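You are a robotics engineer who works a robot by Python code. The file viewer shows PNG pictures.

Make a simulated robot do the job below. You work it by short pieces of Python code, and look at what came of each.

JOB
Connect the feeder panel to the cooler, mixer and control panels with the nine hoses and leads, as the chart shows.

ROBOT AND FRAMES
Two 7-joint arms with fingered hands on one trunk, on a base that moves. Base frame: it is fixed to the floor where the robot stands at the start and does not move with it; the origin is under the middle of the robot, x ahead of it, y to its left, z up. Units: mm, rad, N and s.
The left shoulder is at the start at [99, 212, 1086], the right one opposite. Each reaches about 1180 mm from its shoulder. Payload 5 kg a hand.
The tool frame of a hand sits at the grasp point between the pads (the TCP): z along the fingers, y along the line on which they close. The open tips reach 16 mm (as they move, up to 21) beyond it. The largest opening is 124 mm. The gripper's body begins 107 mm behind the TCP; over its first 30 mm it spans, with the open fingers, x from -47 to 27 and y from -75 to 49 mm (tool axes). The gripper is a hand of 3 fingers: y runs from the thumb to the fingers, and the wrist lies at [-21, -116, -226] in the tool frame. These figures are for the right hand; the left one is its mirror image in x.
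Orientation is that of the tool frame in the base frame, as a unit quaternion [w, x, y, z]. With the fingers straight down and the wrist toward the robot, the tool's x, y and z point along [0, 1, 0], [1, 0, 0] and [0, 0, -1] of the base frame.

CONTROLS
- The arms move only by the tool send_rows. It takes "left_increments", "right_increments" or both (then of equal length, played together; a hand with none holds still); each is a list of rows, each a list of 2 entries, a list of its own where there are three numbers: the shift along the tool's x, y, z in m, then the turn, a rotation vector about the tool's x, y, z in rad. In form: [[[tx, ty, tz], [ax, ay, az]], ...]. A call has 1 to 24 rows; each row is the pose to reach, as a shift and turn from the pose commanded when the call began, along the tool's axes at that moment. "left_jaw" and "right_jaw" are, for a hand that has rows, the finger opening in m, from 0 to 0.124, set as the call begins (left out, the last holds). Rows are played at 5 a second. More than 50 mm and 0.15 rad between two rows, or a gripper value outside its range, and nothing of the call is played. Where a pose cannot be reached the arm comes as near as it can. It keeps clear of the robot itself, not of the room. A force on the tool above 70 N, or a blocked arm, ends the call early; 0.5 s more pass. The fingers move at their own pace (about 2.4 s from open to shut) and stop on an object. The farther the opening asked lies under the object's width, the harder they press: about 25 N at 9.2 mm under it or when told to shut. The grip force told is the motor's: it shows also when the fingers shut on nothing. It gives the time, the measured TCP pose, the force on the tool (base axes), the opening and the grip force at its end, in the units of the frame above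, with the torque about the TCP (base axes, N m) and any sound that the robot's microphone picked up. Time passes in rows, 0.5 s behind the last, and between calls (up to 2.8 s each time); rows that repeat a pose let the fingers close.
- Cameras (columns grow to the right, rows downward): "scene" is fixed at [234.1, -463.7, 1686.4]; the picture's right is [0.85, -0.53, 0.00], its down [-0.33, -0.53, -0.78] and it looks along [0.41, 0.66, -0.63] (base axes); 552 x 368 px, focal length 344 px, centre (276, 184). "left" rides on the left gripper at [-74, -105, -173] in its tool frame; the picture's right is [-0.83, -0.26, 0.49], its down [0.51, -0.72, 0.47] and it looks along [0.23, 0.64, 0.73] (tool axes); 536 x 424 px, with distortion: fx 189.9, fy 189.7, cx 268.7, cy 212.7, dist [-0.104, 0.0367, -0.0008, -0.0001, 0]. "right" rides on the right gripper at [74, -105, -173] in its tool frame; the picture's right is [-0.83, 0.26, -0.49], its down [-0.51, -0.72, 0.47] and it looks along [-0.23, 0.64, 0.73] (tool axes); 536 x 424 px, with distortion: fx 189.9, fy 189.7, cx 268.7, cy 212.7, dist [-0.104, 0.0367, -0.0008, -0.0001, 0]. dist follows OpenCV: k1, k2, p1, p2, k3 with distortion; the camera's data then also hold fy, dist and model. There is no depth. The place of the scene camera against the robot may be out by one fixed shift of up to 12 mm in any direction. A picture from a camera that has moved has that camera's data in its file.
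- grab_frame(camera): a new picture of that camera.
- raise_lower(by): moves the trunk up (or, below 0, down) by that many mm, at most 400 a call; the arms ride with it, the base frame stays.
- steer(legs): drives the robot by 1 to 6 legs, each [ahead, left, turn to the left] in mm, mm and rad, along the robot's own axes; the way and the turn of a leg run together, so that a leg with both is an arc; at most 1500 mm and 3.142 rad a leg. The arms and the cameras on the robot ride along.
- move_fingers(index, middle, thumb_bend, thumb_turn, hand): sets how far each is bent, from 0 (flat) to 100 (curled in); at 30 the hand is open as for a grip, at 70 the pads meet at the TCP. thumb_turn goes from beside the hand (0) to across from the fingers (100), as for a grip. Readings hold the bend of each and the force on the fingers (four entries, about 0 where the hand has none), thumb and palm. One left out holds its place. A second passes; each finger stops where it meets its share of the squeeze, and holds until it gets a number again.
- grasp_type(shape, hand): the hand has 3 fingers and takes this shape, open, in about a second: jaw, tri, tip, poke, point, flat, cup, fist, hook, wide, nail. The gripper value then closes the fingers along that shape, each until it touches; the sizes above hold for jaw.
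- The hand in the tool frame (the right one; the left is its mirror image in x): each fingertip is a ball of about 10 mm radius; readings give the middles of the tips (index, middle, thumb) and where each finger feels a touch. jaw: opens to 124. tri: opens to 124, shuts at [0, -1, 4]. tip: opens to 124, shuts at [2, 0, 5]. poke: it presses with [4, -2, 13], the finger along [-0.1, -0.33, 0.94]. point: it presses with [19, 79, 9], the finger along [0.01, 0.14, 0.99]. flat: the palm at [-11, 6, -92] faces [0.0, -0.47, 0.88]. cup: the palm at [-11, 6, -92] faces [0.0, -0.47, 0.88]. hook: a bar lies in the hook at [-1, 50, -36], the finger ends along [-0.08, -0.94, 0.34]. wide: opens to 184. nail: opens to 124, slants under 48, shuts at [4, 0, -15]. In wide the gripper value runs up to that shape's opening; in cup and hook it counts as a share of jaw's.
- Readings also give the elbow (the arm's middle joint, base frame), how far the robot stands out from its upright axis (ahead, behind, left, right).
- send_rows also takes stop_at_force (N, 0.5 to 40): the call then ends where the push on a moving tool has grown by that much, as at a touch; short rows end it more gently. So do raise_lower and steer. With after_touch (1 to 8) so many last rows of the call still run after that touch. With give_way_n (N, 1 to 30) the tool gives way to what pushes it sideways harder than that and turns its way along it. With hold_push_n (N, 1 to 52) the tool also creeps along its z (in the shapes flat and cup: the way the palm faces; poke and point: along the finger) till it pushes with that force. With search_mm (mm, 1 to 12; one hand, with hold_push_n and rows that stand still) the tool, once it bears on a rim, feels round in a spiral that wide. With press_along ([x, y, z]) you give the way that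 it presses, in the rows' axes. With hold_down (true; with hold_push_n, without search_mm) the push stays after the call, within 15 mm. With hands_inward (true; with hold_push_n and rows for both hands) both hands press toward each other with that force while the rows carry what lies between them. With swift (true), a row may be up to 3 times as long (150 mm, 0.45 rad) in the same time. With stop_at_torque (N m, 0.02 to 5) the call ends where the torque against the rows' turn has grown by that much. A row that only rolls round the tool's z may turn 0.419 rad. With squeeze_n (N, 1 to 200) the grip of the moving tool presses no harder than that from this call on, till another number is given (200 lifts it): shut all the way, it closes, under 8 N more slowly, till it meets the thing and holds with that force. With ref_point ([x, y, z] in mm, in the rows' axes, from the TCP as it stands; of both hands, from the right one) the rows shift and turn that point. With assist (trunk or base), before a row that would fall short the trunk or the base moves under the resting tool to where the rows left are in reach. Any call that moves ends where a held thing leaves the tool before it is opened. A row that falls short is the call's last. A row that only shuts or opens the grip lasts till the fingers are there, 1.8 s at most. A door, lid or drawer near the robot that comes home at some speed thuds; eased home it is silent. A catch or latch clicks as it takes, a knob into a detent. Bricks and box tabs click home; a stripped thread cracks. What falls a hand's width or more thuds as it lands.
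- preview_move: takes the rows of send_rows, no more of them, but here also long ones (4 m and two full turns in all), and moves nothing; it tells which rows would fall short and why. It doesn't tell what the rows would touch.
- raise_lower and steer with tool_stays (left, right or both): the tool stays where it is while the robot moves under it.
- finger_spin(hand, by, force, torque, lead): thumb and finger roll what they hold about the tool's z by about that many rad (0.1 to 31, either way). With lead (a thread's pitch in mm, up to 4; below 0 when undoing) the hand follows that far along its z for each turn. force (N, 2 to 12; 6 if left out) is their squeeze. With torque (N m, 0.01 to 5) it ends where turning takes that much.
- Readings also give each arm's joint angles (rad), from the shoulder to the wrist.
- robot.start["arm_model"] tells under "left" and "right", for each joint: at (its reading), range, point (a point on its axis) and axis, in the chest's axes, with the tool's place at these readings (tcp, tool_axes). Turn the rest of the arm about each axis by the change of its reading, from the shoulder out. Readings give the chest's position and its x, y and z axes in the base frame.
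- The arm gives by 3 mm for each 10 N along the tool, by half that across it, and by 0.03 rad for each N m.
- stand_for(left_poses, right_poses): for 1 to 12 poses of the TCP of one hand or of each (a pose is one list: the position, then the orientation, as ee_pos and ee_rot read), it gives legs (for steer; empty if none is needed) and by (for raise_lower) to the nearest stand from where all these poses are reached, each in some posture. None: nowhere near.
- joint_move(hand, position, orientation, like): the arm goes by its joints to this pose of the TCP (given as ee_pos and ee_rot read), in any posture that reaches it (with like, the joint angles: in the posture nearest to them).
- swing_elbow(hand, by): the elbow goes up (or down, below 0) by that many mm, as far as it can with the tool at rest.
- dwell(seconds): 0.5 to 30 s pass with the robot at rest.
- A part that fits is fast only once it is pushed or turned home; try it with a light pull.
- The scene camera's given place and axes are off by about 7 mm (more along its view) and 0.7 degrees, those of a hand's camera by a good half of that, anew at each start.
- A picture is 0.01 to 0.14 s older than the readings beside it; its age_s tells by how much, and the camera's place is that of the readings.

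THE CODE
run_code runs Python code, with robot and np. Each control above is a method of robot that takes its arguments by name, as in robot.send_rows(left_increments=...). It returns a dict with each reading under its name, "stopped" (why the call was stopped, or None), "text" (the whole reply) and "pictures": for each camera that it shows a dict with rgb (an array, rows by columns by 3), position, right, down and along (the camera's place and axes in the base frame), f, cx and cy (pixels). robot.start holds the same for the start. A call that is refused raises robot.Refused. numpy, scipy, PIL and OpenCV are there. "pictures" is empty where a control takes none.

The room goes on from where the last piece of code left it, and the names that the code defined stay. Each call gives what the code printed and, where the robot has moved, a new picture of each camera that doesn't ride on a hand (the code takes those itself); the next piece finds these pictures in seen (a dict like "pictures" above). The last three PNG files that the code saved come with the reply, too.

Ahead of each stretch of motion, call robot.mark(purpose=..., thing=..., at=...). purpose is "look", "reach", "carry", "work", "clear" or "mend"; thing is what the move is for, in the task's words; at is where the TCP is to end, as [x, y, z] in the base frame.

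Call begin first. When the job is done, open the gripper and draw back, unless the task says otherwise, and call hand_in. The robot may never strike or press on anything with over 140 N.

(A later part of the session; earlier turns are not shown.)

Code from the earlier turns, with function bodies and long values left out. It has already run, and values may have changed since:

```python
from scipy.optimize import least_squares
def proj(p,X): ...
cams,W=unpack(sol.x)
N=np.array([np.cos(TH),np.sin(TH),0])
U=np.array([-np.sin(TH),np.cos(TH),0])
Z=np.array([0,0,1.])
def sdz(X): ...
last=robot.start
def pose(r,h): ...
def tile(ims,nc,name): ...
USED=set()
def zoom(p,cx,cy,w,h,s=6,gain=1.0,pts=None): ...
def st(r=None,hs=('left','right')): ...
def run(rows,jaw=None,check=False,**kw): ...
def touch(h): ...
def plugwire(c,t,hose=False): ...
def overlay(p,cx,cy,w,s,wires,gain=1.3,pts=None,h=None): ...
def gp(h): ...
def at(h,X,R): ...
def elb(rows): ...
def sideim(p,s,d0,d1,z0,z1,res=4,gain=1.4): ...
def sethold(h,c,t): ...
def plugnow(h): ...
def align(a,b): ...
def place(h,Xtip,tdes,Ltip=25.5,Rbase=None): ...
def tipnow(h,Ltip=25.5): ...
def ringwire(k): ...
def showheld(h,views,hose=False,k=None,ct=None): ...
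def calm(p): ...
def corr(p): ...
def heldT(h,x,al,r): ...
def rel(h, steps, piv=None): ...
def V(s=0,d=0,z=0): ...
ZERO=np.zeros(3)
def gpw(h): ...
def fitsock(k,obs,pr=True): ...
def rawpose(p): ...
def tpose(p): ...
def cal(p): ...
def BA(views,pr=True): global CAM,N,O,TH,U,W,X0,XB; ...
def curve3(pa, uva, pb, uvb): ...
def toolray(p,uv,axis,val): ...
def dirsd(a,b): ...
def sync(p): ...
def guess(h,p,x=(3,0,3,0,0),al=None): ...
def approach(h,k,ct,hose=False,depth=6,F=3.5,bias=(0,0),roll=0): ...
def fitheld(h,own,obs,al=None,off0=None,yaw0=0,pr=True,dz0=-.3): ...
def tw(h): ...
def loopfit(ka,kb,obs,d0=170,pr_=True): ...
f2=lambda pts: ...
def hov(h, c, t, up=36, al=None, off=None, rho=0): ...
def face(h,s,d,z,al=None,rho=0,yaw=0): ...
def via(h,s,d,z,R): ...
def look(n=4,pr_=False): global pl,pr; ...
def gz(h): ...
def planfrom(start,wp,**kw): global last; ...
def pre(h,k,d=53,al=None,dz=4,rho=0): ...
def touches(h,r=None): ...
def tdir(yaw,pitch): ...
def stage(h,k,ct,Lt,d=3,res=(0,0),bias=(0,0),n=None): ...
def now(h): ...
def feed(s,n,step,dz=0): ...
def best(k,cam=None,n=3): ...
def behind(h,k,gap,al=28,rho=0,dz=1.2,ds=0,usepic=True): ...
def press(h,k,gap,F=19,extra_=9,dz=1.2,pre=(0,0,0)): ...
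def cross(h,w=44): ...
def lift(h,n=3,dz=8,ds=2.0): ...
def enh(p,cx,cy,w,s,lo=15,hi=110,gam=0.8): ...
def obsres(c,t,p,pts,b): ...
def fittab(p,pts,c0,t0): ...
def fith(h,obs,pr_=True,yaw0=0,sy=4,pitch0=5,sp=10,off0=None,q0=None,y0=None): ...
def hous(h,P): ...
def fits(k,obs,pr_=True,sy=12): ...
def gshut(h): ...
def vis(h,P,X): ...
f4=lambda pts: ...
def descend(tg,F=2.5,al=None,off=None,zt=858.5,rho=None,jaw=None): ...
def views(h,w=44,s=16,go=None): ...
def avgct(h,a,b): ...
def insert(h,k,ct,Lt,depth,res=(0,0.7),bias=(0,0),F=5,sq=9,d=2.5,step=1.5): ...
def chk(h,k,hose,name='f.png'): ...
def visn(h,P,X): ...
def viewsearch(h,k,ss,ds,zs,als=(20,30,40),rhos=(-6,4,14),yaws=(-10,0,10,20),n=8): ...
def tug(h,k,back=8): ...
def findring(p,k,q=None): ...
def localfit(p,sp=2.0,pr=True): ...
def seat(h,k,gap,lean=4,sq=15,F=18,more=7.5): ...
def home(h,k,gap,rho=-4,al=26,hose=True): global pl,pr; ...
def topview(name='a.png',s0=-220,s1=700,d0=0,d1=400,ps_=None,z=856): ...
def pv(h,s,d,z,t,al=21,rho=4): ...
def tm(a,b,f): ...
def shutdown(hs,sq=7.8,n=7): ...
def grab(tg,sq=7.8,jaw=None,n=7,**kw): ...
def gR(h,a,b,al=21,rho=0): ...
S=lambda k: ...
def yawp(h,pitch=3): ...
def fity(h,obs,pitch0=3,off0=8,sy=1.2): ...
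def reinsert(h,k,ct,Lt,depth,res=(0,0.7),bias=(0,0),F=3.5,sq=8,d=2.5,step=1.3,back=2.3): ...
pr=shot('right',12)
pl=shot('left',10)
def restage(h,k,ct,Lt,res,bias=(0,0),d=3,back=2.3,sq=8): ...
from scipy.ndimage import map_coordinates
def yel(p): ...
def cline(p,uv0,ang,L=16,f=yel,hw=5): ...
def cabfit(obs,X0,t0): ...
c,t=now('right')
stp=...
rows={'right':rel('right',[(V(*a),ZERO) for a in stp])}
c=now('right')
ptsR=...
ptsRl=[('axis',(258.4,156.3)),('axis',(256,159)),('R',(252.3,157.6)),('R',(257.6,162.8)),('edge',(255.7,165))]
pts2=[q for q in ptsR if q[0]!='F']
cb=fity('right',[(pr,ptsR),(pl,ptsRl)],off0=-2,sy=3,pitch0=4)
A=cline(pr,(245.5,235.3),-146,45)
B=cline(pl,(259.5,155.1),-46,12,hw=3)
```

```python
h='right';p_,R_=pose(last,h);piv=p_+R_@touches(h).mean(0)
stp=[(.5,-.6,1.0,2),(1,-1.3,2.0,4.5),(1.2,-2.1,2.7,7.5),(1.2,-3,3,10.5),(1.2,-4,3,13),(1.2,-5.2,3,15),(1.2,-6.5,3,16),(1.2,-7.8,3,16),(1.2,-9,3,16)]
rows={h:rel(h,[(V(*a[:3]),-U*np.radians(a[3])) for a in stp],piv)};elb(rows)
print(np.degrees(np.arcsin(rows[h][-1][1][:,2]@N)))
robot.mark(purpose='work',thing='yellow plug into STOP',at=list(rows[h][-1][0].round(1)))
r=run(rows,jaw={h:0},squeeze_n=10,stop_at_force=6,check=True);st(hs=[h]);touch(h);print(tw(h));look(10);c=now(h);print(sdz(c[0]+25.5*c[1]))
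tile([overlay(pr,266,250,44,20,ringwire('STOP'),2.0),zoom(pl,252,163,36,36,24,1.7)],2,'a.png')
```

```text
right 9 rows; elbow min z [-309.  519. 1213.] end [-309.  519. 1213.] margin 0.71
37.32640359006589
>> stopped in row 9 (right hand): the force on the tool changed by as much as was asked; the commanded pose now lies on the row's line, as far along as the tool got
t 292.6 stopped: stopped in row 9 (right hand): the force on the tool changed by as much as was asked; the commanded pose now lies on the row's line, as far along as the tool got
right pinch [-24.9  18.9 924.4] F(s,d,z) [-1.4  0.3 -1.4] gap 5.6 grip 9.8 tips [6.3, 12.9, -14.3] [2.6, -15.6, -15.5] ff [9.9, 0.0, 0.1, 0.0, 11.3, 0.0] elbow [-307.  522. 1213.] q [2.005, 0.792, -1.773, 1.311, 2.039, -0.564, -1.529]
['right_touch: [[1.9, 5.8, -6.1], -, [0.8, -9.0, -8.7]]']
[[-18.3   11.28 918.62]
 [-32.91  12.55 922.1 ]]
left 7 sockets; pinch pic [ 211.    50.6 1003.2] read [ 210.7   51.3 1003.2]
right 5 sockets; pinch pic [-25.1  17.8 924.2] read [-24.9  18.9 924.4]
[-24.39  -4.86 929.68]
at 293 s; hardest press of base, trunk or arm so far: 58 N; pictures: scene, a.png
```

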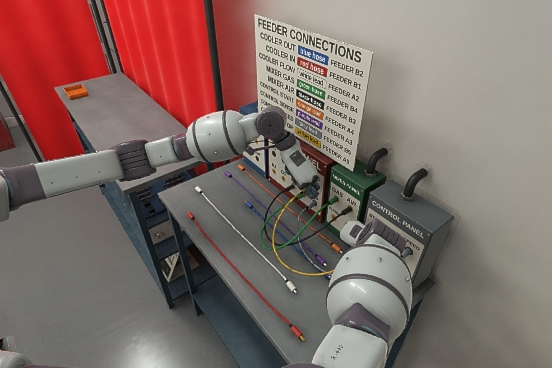

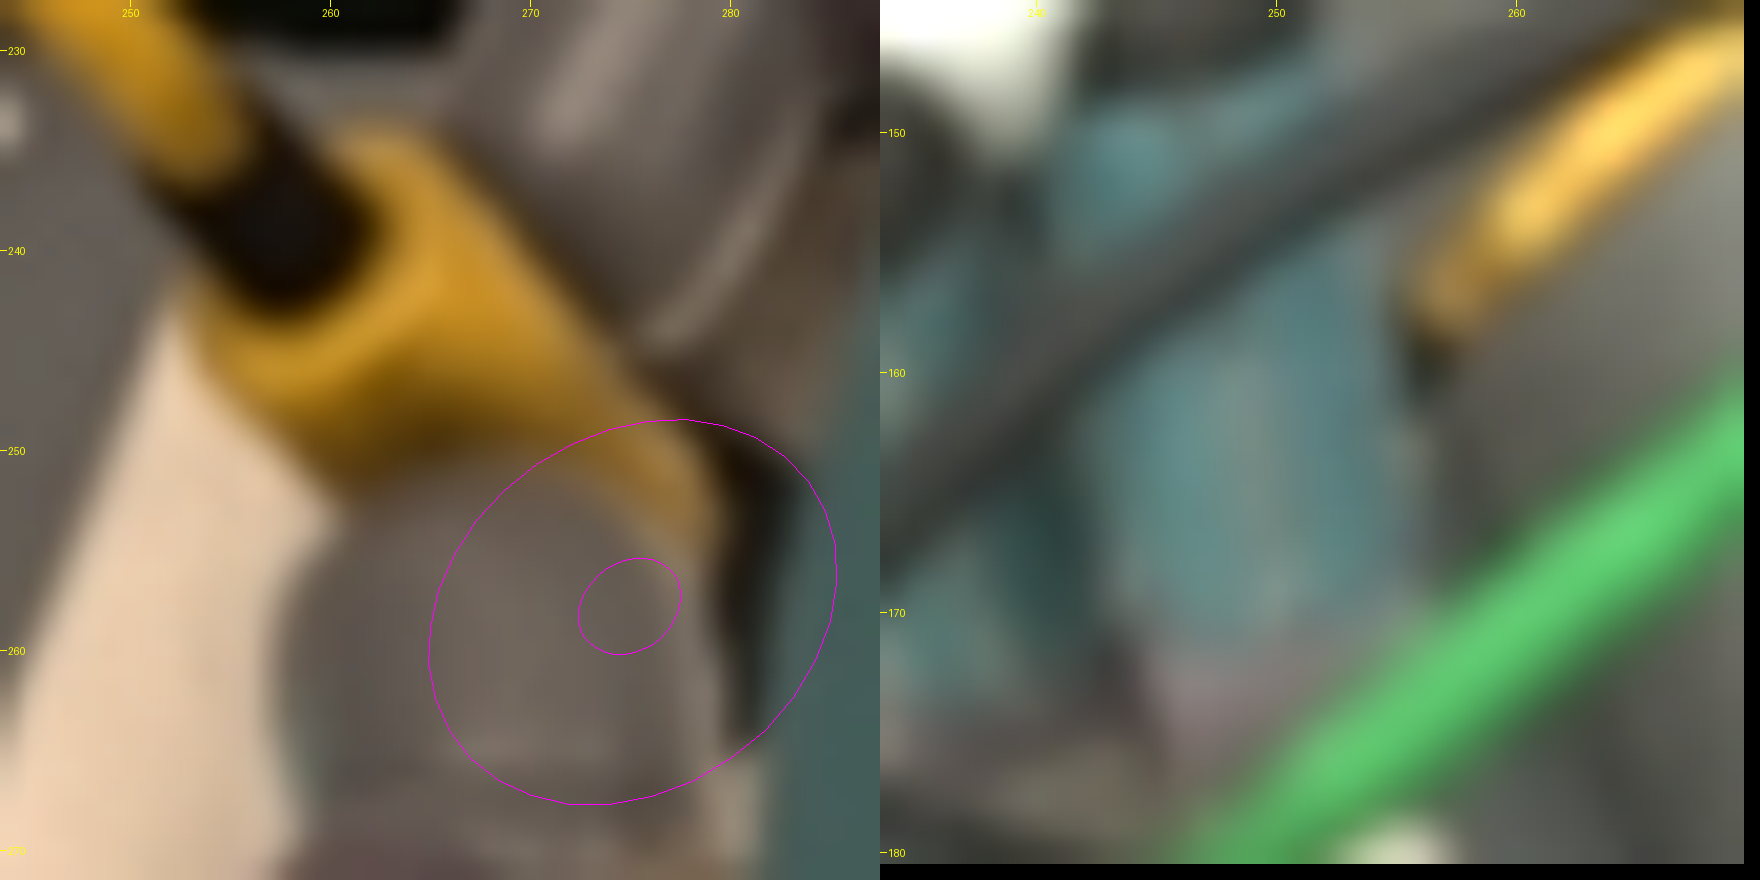

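```python
ptsR=[('R',(262.5,233.7)),('R',(260,234.1)),('R',(252.2,243)),('R',(253.3,246)),('edge',(257,249.5)),('edge',(259.5,251.8)),('edge',(267.5,237.4)),('edge',(272,242.7)),('edge',(276,247.4)),('axis',(253.2,234)),('axis',(257.7,238.7)),('F',(279.6,253)),('F',(279,255.5))]
ptsRl=[('axis',(257.2,157.4))]
cs=fits('STOP',[(pr,ptsR),(pl,ptsRl)])
AL=20
cb=fith('right',[(pr,ptsR),(pl,ptsRl)],off0=-2,sy=6,pitch0=-14,yaw0=4)
A=cline(pr,(251.5,232),-131,40);B=cline(pl,(258.5,156.1),-46,12,hw=3)
cabfit([(pr,A),(pl,B)],cs[0]-25*cs[1],cs[1]);print(sdz(cs[0]-25*cs[1]))
tile([overlay(pr,266,250,44,20,plugwire(*cs)+ringwire('STOP'),2.0),overlay(pl,252,163,36,24,plugwire(*cs),1.7)],2,'a.png')
print(last['text'])
```

```text
gap,yaw,pitch [5.   0.76 7.08] mouth [ 0.17 -0.05] bias [ 0.3  -0.19 -0.17 -0.16] cost 6.4 sd [0.82 1.04 1.16]
right pitch,yaw,off,dy,dz [-10.34   3.46  -2.33   0.14   0.7 ] bias [ 0.18 -0.08 -0.21 -0.2 ] cost 3.8 
  tip(27) [-25.17  -7.23 922.92] +- [0.78 0.86 0.79] dir(s,z) deg [1.57 6.67] tool c,t [  8.56  -1.99 -12.43] [-0.86  0.06  0.5 ]
-8 [-26.6  36.9 919.6] [3.2 5.2]
0 [-27.   44.9 918.7] [2.2 6.6]
10 [-27.2  54.8 917.4] [1.  8.4]
20 [-27.3  64.7 915.9] [-0.3 10.1]
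40 [-26.8  84.3 911.8] [-2.8 13.6]
cost 16.1 [ 0.32  1.95  0.03  0.01 -2.21 -3.06]
[-26.64  44.65 916.8 ]
t: 292.6
left_ee_pos: [749.8, 203.3, 990.3]
left_ee_rot: [-0.034, 0.984, 0.047, 0.169]
left_wrist_force: [0.3, -0.2, 0.2]
left_wrist_torque: [0.0, -0.01, 0.02]
left_finger_gap: 9.1
left_grasp_force: 4.4
left_shape: nail
left_bend: [74.0, 99.0, 50.0, 100.0]
left_finger forces: [3.2, 0.0, 0.0, 0.1, 3.1, 0.0]
left_fingertips: [[-5.5, 12.8, -13.3], [13.1, -4.3, -68.3], [-4.1, -18.3, -17.2]]
left_touch: [[-6.5, 5.1, -13.3], -, [-4.2, -8.8, -13.5]]
left_joint angles: [1.686, 0.333, -0.942, 1.223, 1.33, -1.274, -0.998]
left_elbow: [311.9, 512.8, 1094.8]
right_ee_pos: [808.7, -25.0, 915.2]
right_ee_rot: [0.319, -0.038, 0.947, -0.014]
right_wrist_force: [-0.2, -1.4, -1.4]
right_wrist_torque: [0.03, 0.06, -0.02]
right_finger_gap: 5.6
right_grasp_force: 9.8
right_shape: nail
right_bend: [74.0, 100.0, 50.0, 100.0]
right_finger forces: [9.9, 0.0, 0.1, 0.0, 11.3, 0.0]
right_fingertips: [[6.3, 12.9, -14.3], [-12.7, -2.5, -71.4], [2.6, -15.6, -15.5]]
right_touch: [[1.9, 5.8, -6.1], -, [0.8, -9.0, -8.7]]
right_joint angles: [2.005, 0.792, -1.773, 1.311, 2.039, -0.564, -1.529]
right_elbow: [324.5, -358.3, 1212.6]
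right joints allow a turn about the tool's z of: [0.349, -2.443]
trunk travel left (down, up): [-431.0, 132.0]
robot x, y, heading: [-162.4, 115.3, 0.104]
stands out: [958.0, 260.0, 438.0, 613.0]
chest position: [-106.7, 124.6, 1245.8]
chest axes: [[0.8831, 0.0929, -0.4598], [-0.1046, 0.9945, 0.0001], [0.4573, 0.048, 0.888]]
hardest press of base, trunk or arm so far: 58 N
stopped in row 9 (right hand): the force on the tool changed by as much as was asked; the commanded pose now lies on the row's line, as far along as the tool got
at 293 s; hardest press of base, trunk or arm so far: 58 N; pictures: a.png
```

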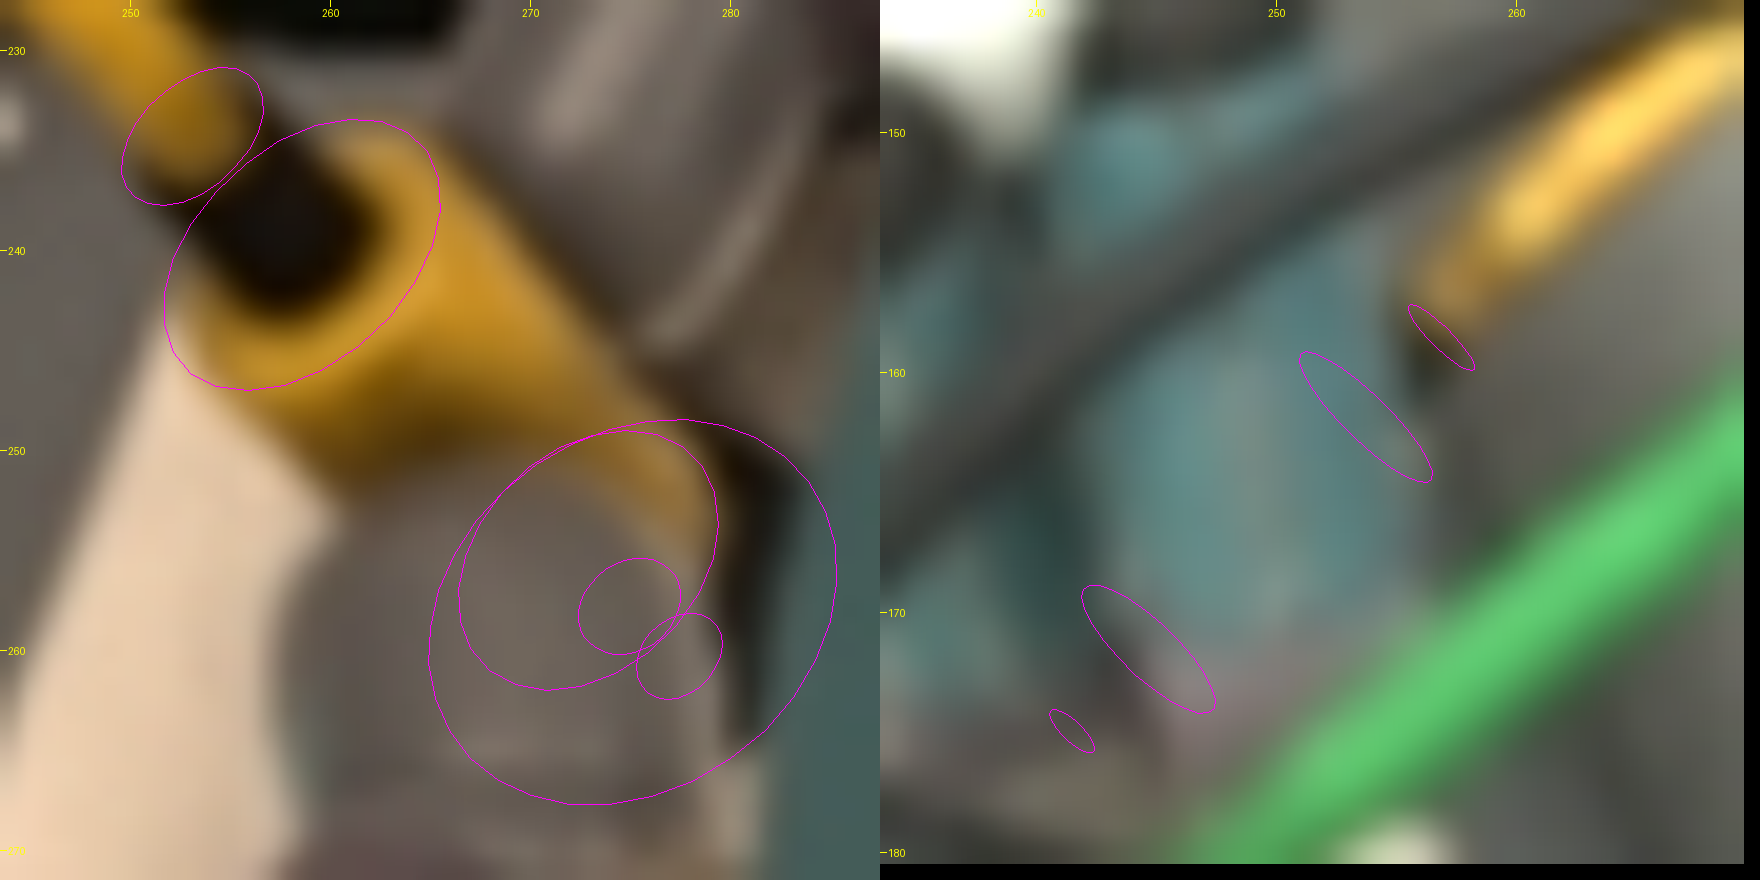

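```python
h='right';p_,R_=pose(last,h);piv=p_+R_@touches(h).mean(0)
stp=[(0,-.6,1.0,.5),(0,-1.6,1.7,1),(0,-2.8,1.8,1),(0,-4,1.8,1),(0,-5.2,1.8,1),(0,-6.4,1.8,1),(0,-7.4,1.8,1)]
rows={h:rel(h,[(V(*a[:3]),(U*np.radians(1.5)-Z*np.radians(2))*a[3]) for a in stp],piv)}
robot.mark(purpose='work',thing='press yellow plug home in STOP',at=list(rows[h][-1][0].round(1)))
r=run(rows,jaw={h:0},squeeze_n=14,stop_at_force=15);st(hs=[h]);touch(h);print(tw(h));look(10)
tile([overlay(pr,266,250,44,20,ringwire('STOP'),2.0),zoom(pl,252,163,36,36,24,1.7)],2,'a.png')
```

```text
t 294.2 stopped: None
right pinch [-26.5  15.8 926.4] F(s,d,z) [ 0.4 10.7 -3.6] gap 6.8 grip 14.0 tips [6.3, 12.9, -14.3] [2.7, -16.8, -15.8] ff [15.3, 1.7, 0.0, 0.1, 14.5, 0.0] elbow [-305.  513. 1216.] q [2.025, 0.775, -1.798, 1.297, 2.011, -0.567, -1.452]
['right_touch: [[2.2, 6.4, -6.6], [-23.2, 29.7, -30.8], [0.1, -9.1, -7.9]]']
[[-18.97   8.38 920.4 ]
 [  5.68   0.   953.51]
 [-34.35   8.61 923.56]]
left 7 sockets; pinch pic [ 210.8   51.  1003.9] read [ 210.4   51.5 1003.3]
right 5 sockets; pinch pic [-25.   14.9 925.4] read [-26.5  15.8 926.4]
at 294 s; hardest press of base, trunk or arm so far: 58 N; pictures: scene, a.png
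```

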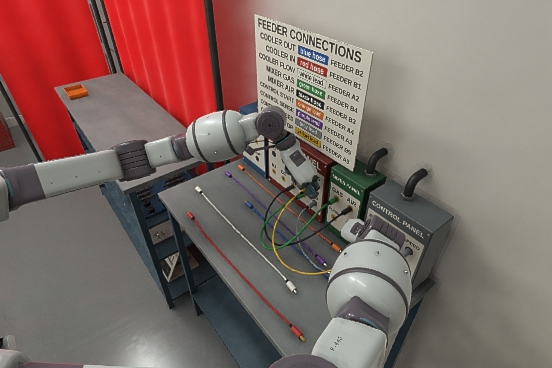

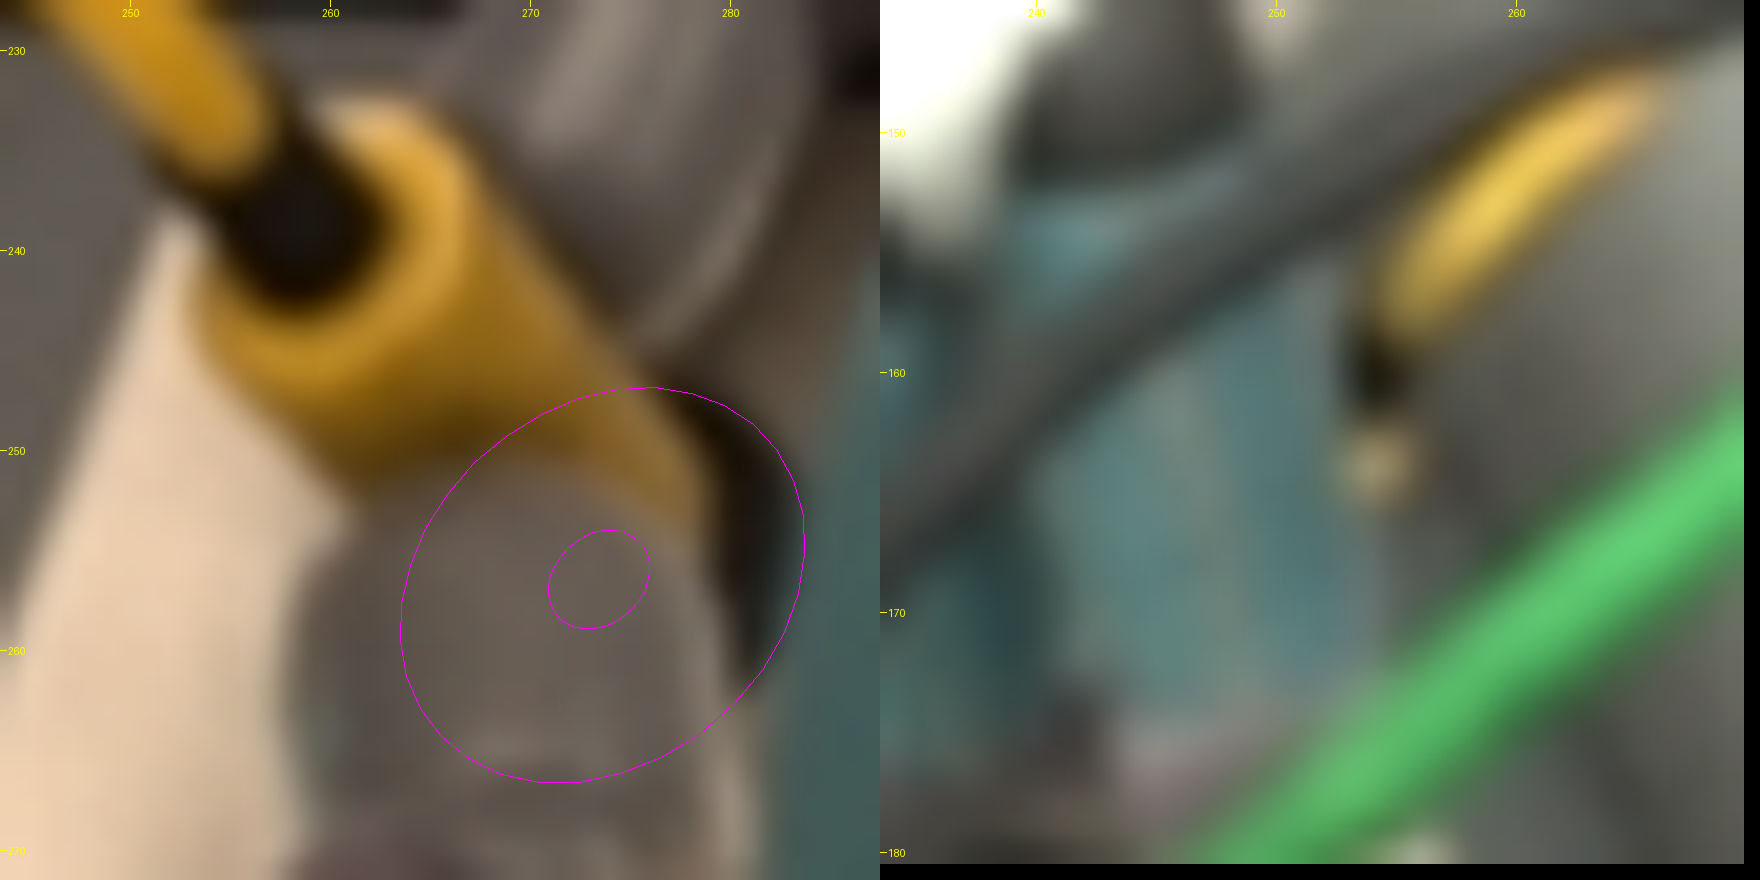

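```python
ptsR=[('R',(262.5,232.3)),('R',(259.5,232.7)),('R',(252.6,242)),('R',(253.7,245.8)),('edge',(257,249.3)),('edge',(260,252.2)),('edge',(268,236.3)),('edge',(272,241.6)),('edge',(276,247)),('axis',(254.2,233.4)),('axis',(258.4,238.6)),('F',(279.1,252)),('F',(278.6,255))]
cs=fits('STOP',[(pr,ptsR),(pl,[('axis',(255.4,158))])])
h='right';p_,R_=pose(last,h);piv=p_+R_@touches(h).mean(0)
# rows start from the commanded pose, which lies deeper than the measured one
stp=[(0,-.6,-.2,2),(0,-1.5,-.4,4.5),(0,-2.7,-.5,6),(0,-4,-.5,7),(0,-5.3,-.5,7),(0,-6.3,-.5,7)]
rows={h:rel(h,[(V(*a[:3]),-U*np.radians(a[3])) for a in stp],piv)}
r=run(rows,jaw={h:0},squeeze_n=20,stop_at_force=11);st(hs=[h]);touch(h);print(tw(h));look(10)
tile([overlay(pr,266,250,44,20,ringwire('STOP'),2.0),zoom(pl,252,163,36,36,24,1.7)],2,'a.png')
```

```text
gap,yaw,pitch [ 4.71 -0.27  1.89] mouth [0.21 0.08] bias [ 0.52 -0.15 -0.16 -0.13] cost 12.2 sd [0.89 1.06 1.17]
>> heard: snap
t 295.7 stopped: None
right pinch [-25.3  11.8 923.8] F(s,d,z) [ 1.5 17.2 -4.4] gap 6.4 grip 20.2 tips [6.3, 12.9, -14.3] [4.0, -16.7, -15.6] ff [22.2, 6.2, 0.0, 0.0, 22.7, 0.1] elbow [-312.  526. 1212.] q [1.997, 0.806, -1.785, 1.351, 1.948, -0.442, -1.473]
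['right_touch: [[0.5, 5.9, -8.8], [-23.3, 29.7, -30.2], [1.2, -10.5, -7.7]]']
[[-18.21   3.65 922.07]
 [  6.64  -1.3  952.86]
 [-34.62   4.7  921.5 ]]
left 6 sockets; pinch pic [ 211.1   51.6 1004.4] read [ 210.6   50.9 1005.2]
right 6 sockets; pinch pic [-24.4  11.5 923.5] read [-25.3  11.8 923.8]
at 296 s; hardest press of base, trunk or arm so far: 58 N; pictures: scene, a.png
```

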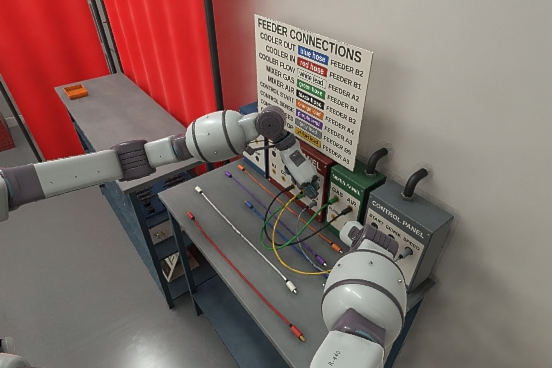

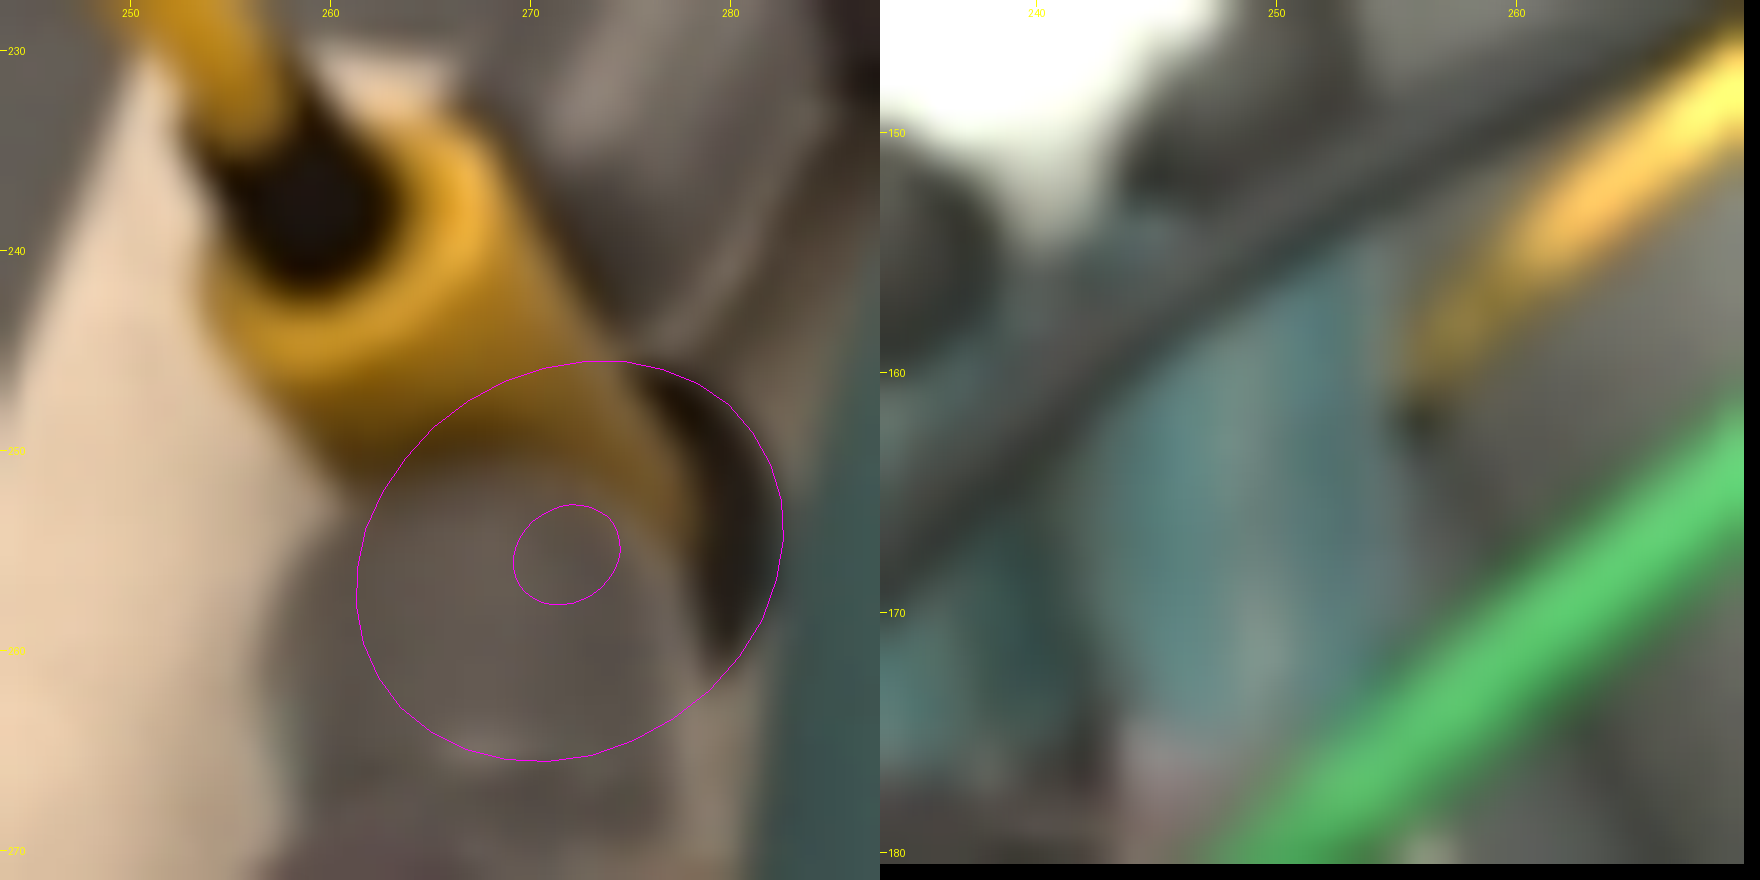

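```python
tug('right','STOP');touch('right');look(10)
tile([zoom(pl,257,248,44,44,20,1.6),zoom(pr,*proj(cal(pr),W['A5']-25*N)[0],44,44,20,1.5)],2,'a.png')
print(vis('right',pose(last,'right'),W['A5']-8*N))
```

```text
t 296.5 stopped: None
right pinch [-25.4  11.3 924.3] F(s,d,z) [ 2.5 -2.5 -5.3] gap 5.6 grip 20.0 tips [5.5, 13.8, -14.2] [2.0, -16.4, -15.7] ff [19.2, 0.6, 0.0, 0.0, 20.1, 0.1] elbow [-316.  529. 1216.] q [2.018, 0.812, -1.815, 1.365, 1.955, -0.424, -1.461]
['right_touch: [[1.3, 5.9, -8.1], [-23.9, 30.5, -29.6], [1.1, -8.6, -7.8]]']
left 7 sockets; pinch pic [ 211.4   49.5 1002.6] read [ 211.7   48.6 1003.4]
right 5 sockets; pinch pic [-24.2  11.1 924.5] read [-25.4  11.3 924.3]
uv [353. 127.] clear 31 px, dist 361, az 62, el -0, cam [-110.  175. 1001.]
at 297 s; hardest press of base, trunk or arm so far: 58 N; pictures: scene, a.png
```

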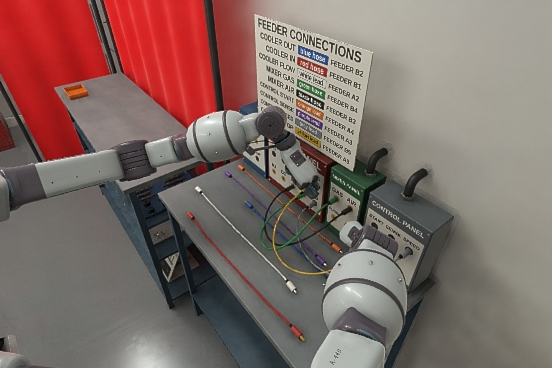

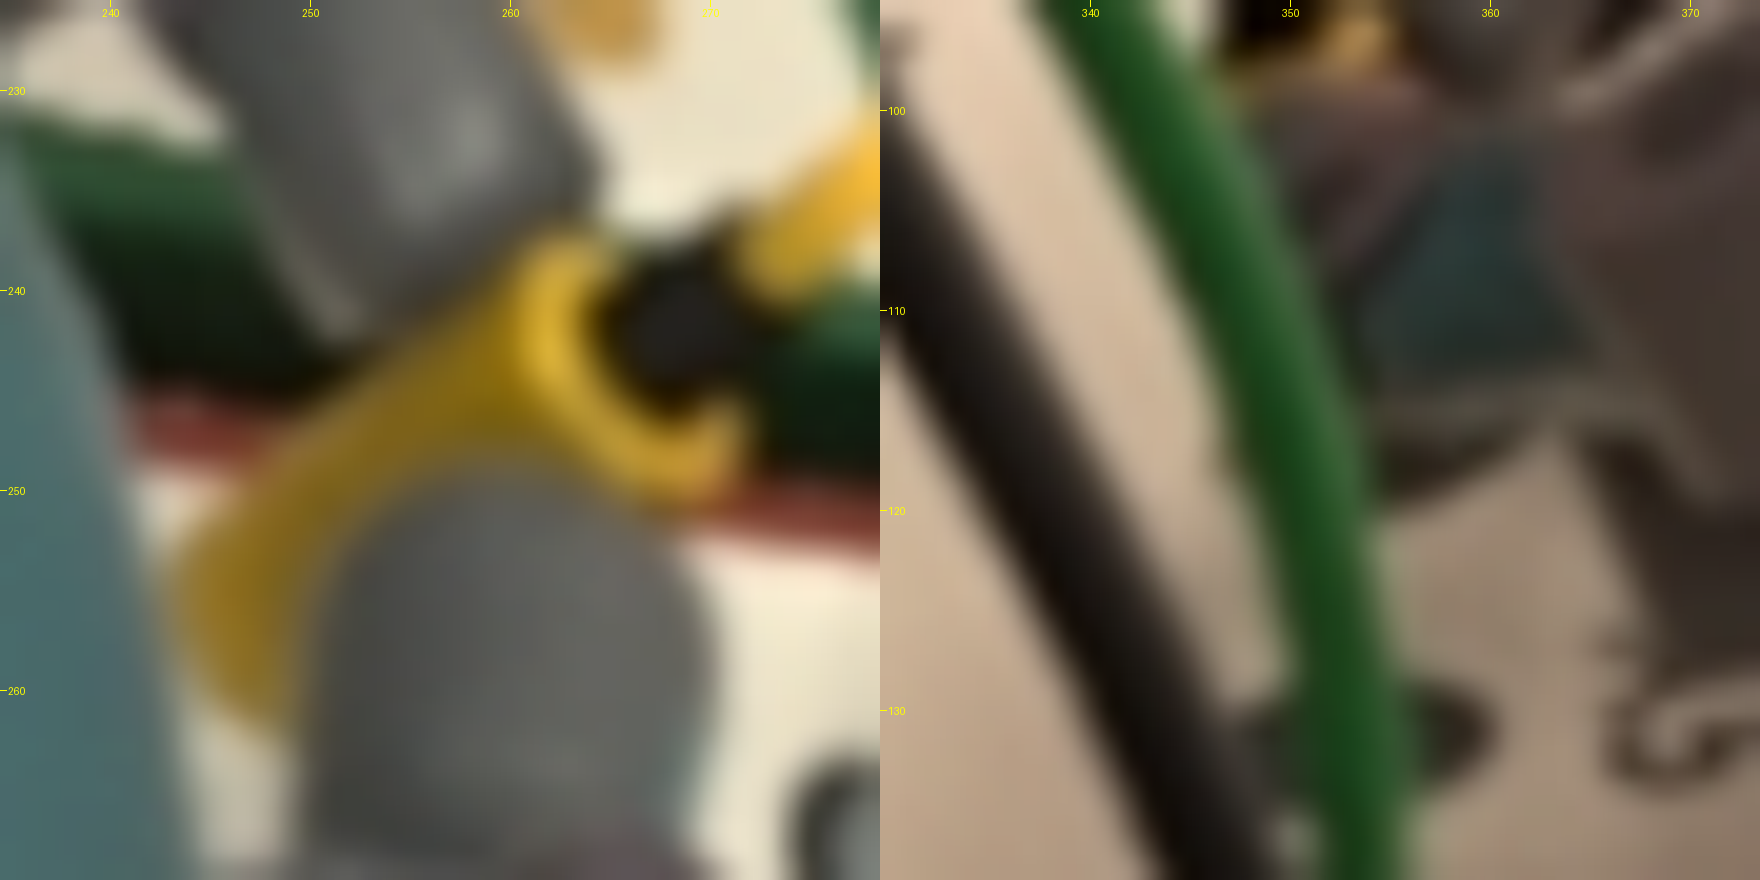

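```python
USED.add('STOP')
ptsL=[('R',(262.6,236.9)),('R',(271.8,247)),('R',(270.5,250.4)),('edge',(256,241.6)),('edge',(250,246.4)),('edge',(246,250)),('axis',(273,238)),('axis',(268,241.8)),('F',(242.9,254.5)),('F',(244.4,259.5)),('F',(247.5,262.3))]
ctL=fity('left',[(pl,ptsL)],pitch0=5,off0=7,sy=2)
s_,pv_=stage('left','A5',ctL,25.5,3.5,(0,2.5),(0,0),n=8)
h='right';p_,R_=pose(last,h);piv=p_+R_@gz(h)
stp=[(0,0,0,0),(0,.5,0,0),(0,2,2,0),(0,6,8,.1),(0,14,17,.35),(0,26,25,.65),(0,37,30,.9),(0,43,32,1)]
rows={'right':rel(h,[(V(*a[:3]),U*np.radians(10)*a[3]) for a in stp],piv),'left':rel('left',s_,pv_)}
elb(rows);print(vis('right',rows['right'][-1],W['A5']-8*N))
robot.mark(purpose='carry',thing='yellow plug to A5',at=list(rows['left'][-1][0].round(1)))
r=run(rows,jaw={'right':22},check=True);st();touch('left');look(10)
c=now('left');print(sdz(c[0]+25.5*c[1]))
uv=proj(cal(pr),W['A5']-15*N)[0]
tile([overlay(pl,257,248,44,20,plugwire(*c)+ringwire('A5')[1:],1.6),overlay(pr,*uv,36,24,plugwire(*c)+ringwire('A5'),1.6),zoom(pl,257,248,44,44,20,1.6),zoom(pr,*uv,36,36,24,1.8)],2,'a.png')
```

```text
yaw prior 0.6
left pitch,yaw,off,dy,dz [ 7.68  0.06  6.54 -0.47 -1.51] bias [0.04 0.09] cost 3.2 
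  tip(27) [ 211.08   15.68 1002.67] +- [0.92 0.83 1.28] dir(s,z) deg [-0.39  7.41] tool c,t [ 0.68 -2.42 -9.72] [0.98 0.   0.21]
left shift [ -0.7 -13.7  -0.1] turn 4.9
right 8 rows; elbow min z [-316.  525. 1217.] end [-327.  535. 1250.] margin 0.71
left 8 rows; elbow min z [ 556.  440. 1096.] end [ 535.  431. 1110.] margin 0.68
uv [339. 147.] clear 9 px, dist 379, az 59, el 9, cam [-110.  203. 1060.]
t 299.6 stopped: None
left pinch [ 210.6   35.8 1005.4] F(s,d,z) [0.7 0.6 0.1] gap 9.1 grip 4.2 tips [-5.5, 12.8, -13.3] [-4.1, -18.3, -17.2] ff [3.0, 0.0, 0.1, 0.0, 3.0, 0.1] elbow [ 534.  432. 1109.] q [1.73, 0.281, -0.934, 1.087, 1.374, -1.333, -1.033]
right pinch [-25.1  57.6 958.5] F(s,d,z) [-0.5 -0.1  0.4] gap 22.1 grip 0.1 tips [5.2, 20.6, -14.2] [2.4, -21.9, -17.1] ff [0.1, 0.0, 0.0, 0.1, 0.0, 0.0] elbow [-327.  540. 1254.] q [2.126, 0.848, -1.864, 1.445, 1.981, -0.59, -1.328]
['left_touch: [[-6.2, 5.3, -12.9], -, [-4.4, -10.5, -12.7]]']
left 8 sockets; pinch pic [ 210.5   36.4 1005.5] read [ 210.6   35.8 1005.4]
right 5 sockets; pinch pic [-24.2  56.8 958.4] read [-25.1  57.6 958.5]
[ 210.27    4.15 1002.83]
at 300 s; hardest press of base, trunk or arm so far: 58 N; pictures: scene, a.png
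```

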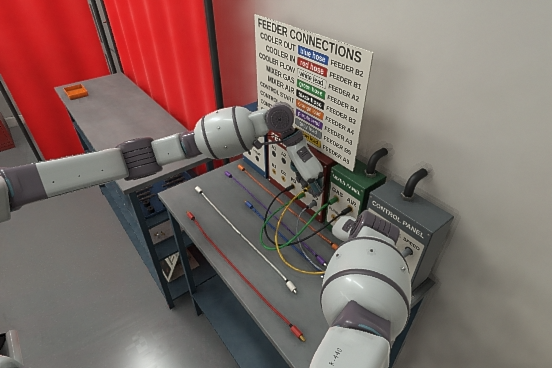

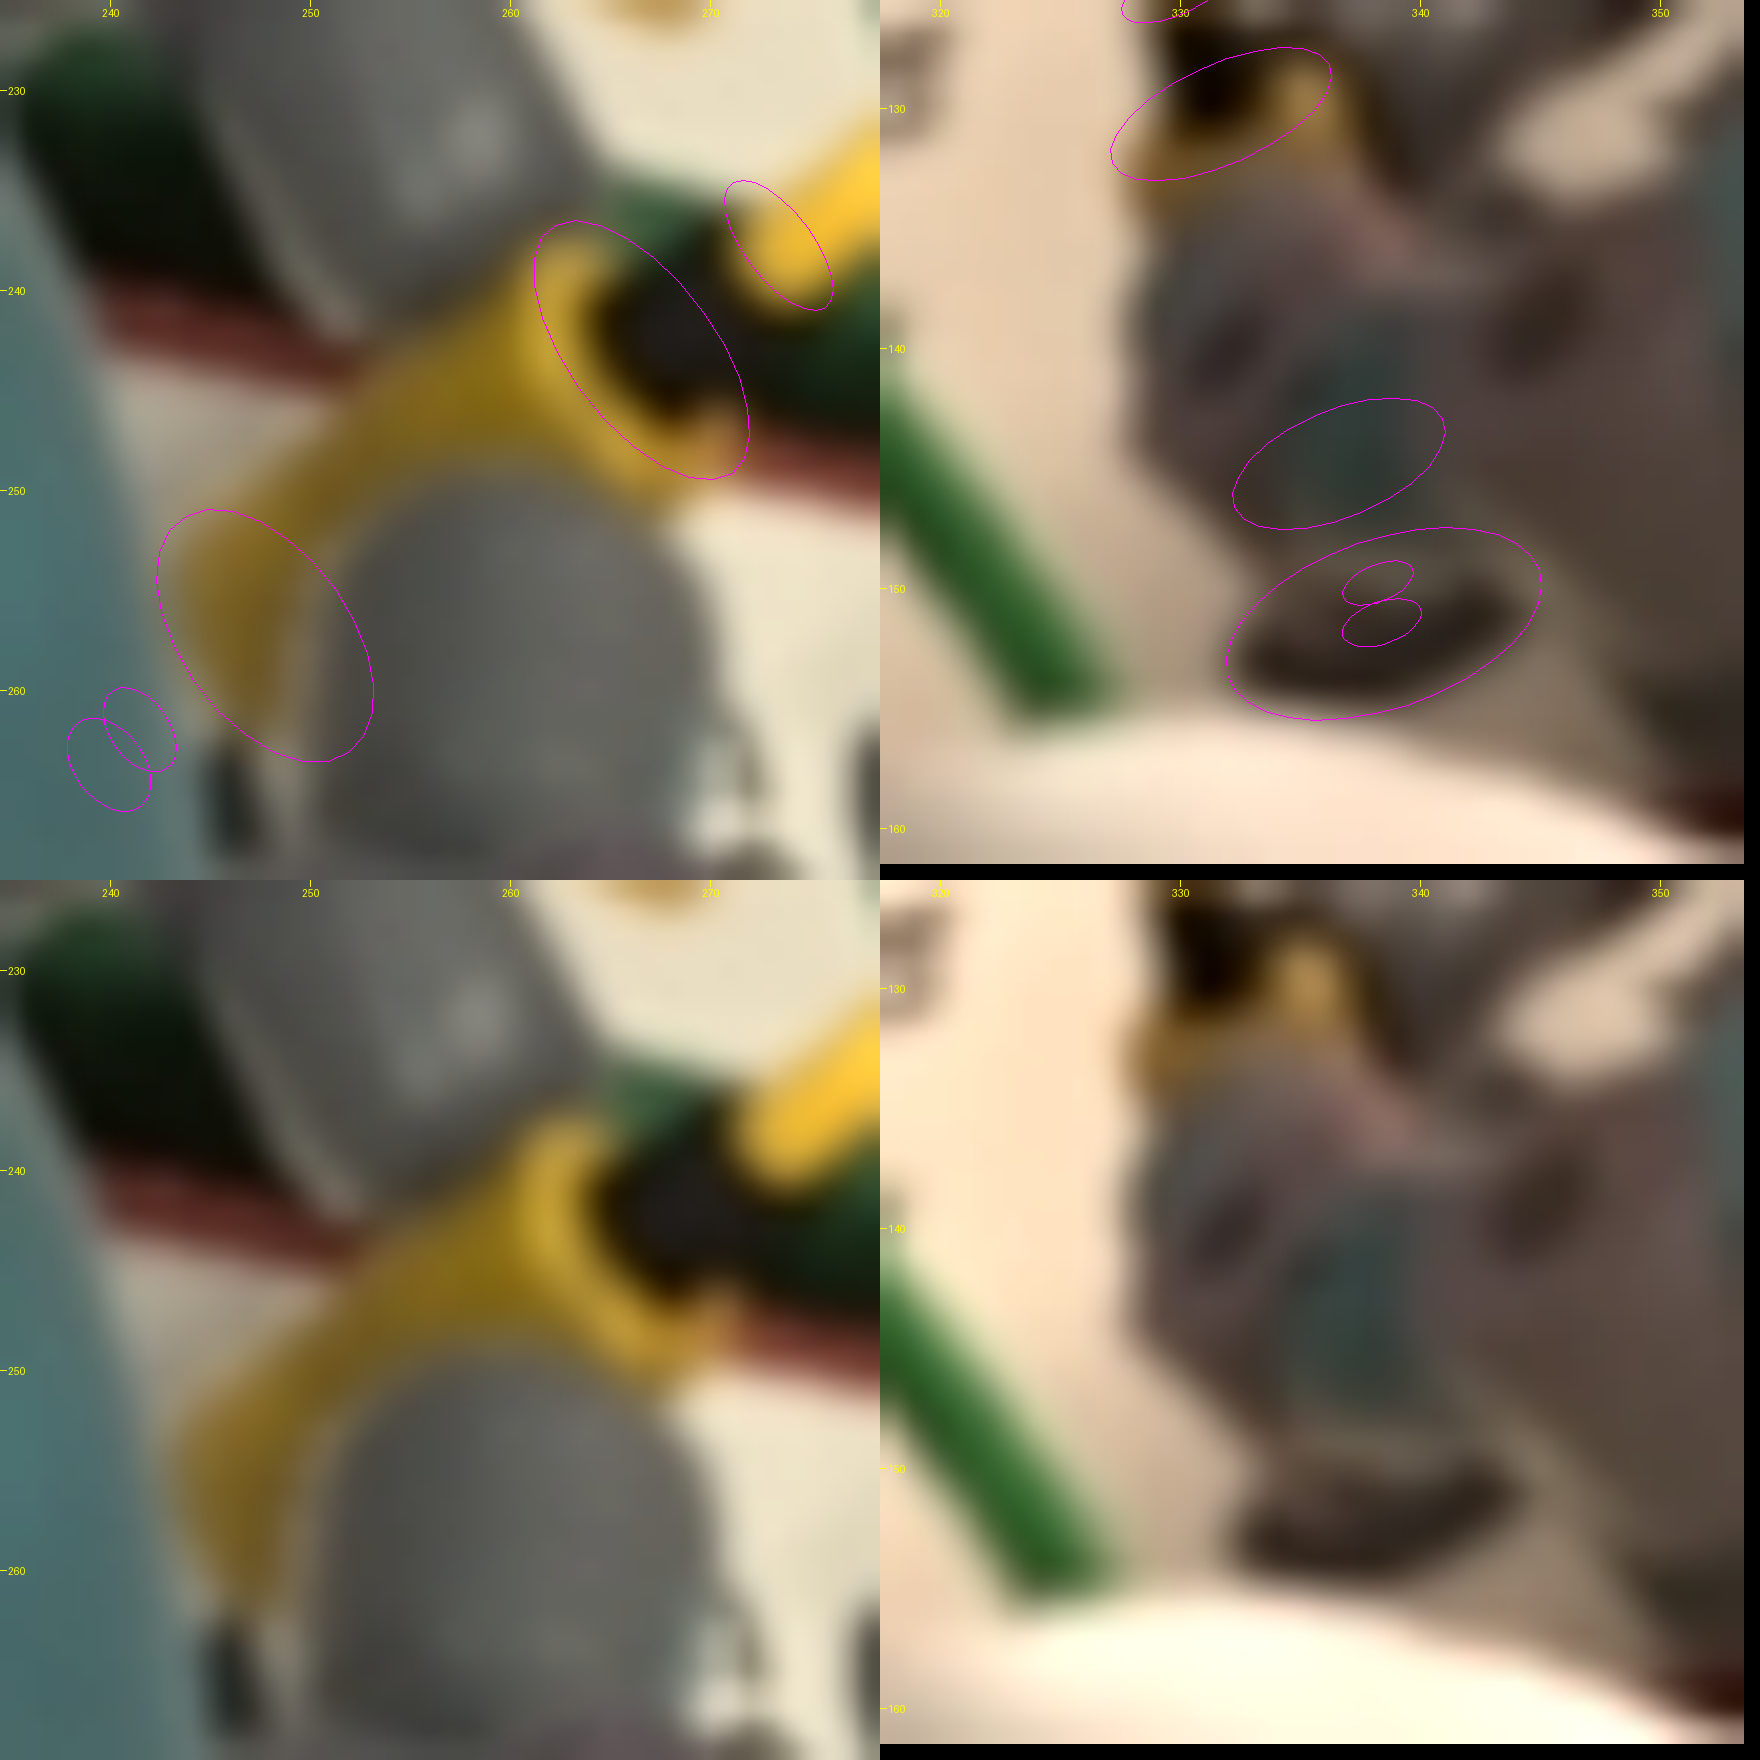

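```python
ptsL=[('R',(262.6,236.9)),('R',(271.5,246.5)),('R',(270.3,249.8)),('edge',(256,241.6)),('edge',(250,246.5)),('edge',(246,250.2)),('axis',(273.6,238.1)),('axis',(268.2,241.9)),('F',(242.9,254.5)),('F',(244.4,259.8)),('F',(247.3,262.7))]
ptsLr=[('axis',(331.3,128.7)),('edge',(327.7,133)),('edge',(336.9,129.5))]
ctL=fity('left',[(pl,ptsL),(pr,ptsLr)],pitch0=7,off0=7,sy=2)
def feedin(h,k,ct,Lt,depth,F=4.5,sq=9,amp=1.8,pre=1.2,bias=(0,0)):
    c,t=ct;tip=sdz(c+Lt*t);s,_,z=S(k);e=np.array([s+bias[0]-tip[0],0,z+bias[1]-tip[2]]);g=tip[1];a=np.array([.54*(1 if h=='right' else -1),0,-.84])*amp;D=np.array([0,-1.,0])
    print('tip',tip.round(1),'shift',e.round(1))
    n0=max(2,int(np.ceil((g+pre)/2)));stp=[(e-a*.8)*min(1,i/(n0-1))+D*(g+pre)*i/n0 for i in range(1,n0+1)]
    stp+=[e+a*.1+D*(g+pre+.2),e+a*1.1+D*(g+pre+.4),e+a*.4+D*(g+pre+1)]
    n=int(np.ceil((depth-pre-1)/1.4));stp+=[e+D*(g+pre+1+(depth-pre-1)*i/n) for i in range(1,n+1)]
    rows={h:rel(h,[(V(*q),ZERO) for q in stp])};print('housing',hous(h,rows[h][-1]).round())
    robot.mark(purpose='work',thing=f'plug into {k}',at=list(rows[h][-1][0].round(1)))
    r=run(rows,jaw={h:0},squeeze_n=sq,stop_at_force=F);st(hs=[h]);touch(h);print(tw(h).round(1).tolist())
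    look(8);c,t=now(h);print('tip if unslipped',sdz(c+Lt*t).round(1));return r
r=feedin('left','A5',ctL,25.5,6.5)
chk('left','A5',False)
```

```text
yaw prior 0.9
left pitch,yaw,off,dy,dz [ 7.63 -0.27  6.48 -0.19 -1.41] bias [ 0.01  0.03 -0.02  0.01] cost 1.9 
  tip(27) [ 210.82    2.73 1003.23] +- [0.89 0.71 1.27] dir(s,z) deg [0.2  2.77] tool c,t [  0.69  -2.82 -10.05] [ 0.98 -0.    0.21]
tip [ 210.8    4.2 1003.2] shift [-0.4  0.  -0.8]
housing [ 267.    4. 1177.]
t 302.1 stopped: None
left pinch [ 211.6   27.5 1005.5] F(s,d,z) [0.9 0.6 0. ] gap 7.6 grip 4.6 tips [-6.0, 12.3, -15.2] [-3.1, -18.3, -15.5] ff [3.5, 0.0, 0.0, 0.1, 3.9, 0.1] elbow [ 527.  430. 1114.] q [1.742, 0.26, -0.93, 1.037, 1.375, -1.332, -1.063]
['left_touch: [[-0.4, 4.1, -6.3], -, [2.8, -9.9, -5.3]]']
[[204.9, 21.1, 997.5], [218.9, 17.8, 998.1]]
left 8 sockets; pinch pic [ 210.7   25.7 1005.8] read [ 211.6   27.5 1005.5]
right 7 sockets; pinch pic [-23.9  56.8 958.5] read [-25.   57.7 958.6]
tip if unslipped [ 210.8   -6.2 1003.3]
at 304 s; hardest press of base, trunk or arm so far: 58 N; pictures: scene, f.png
```

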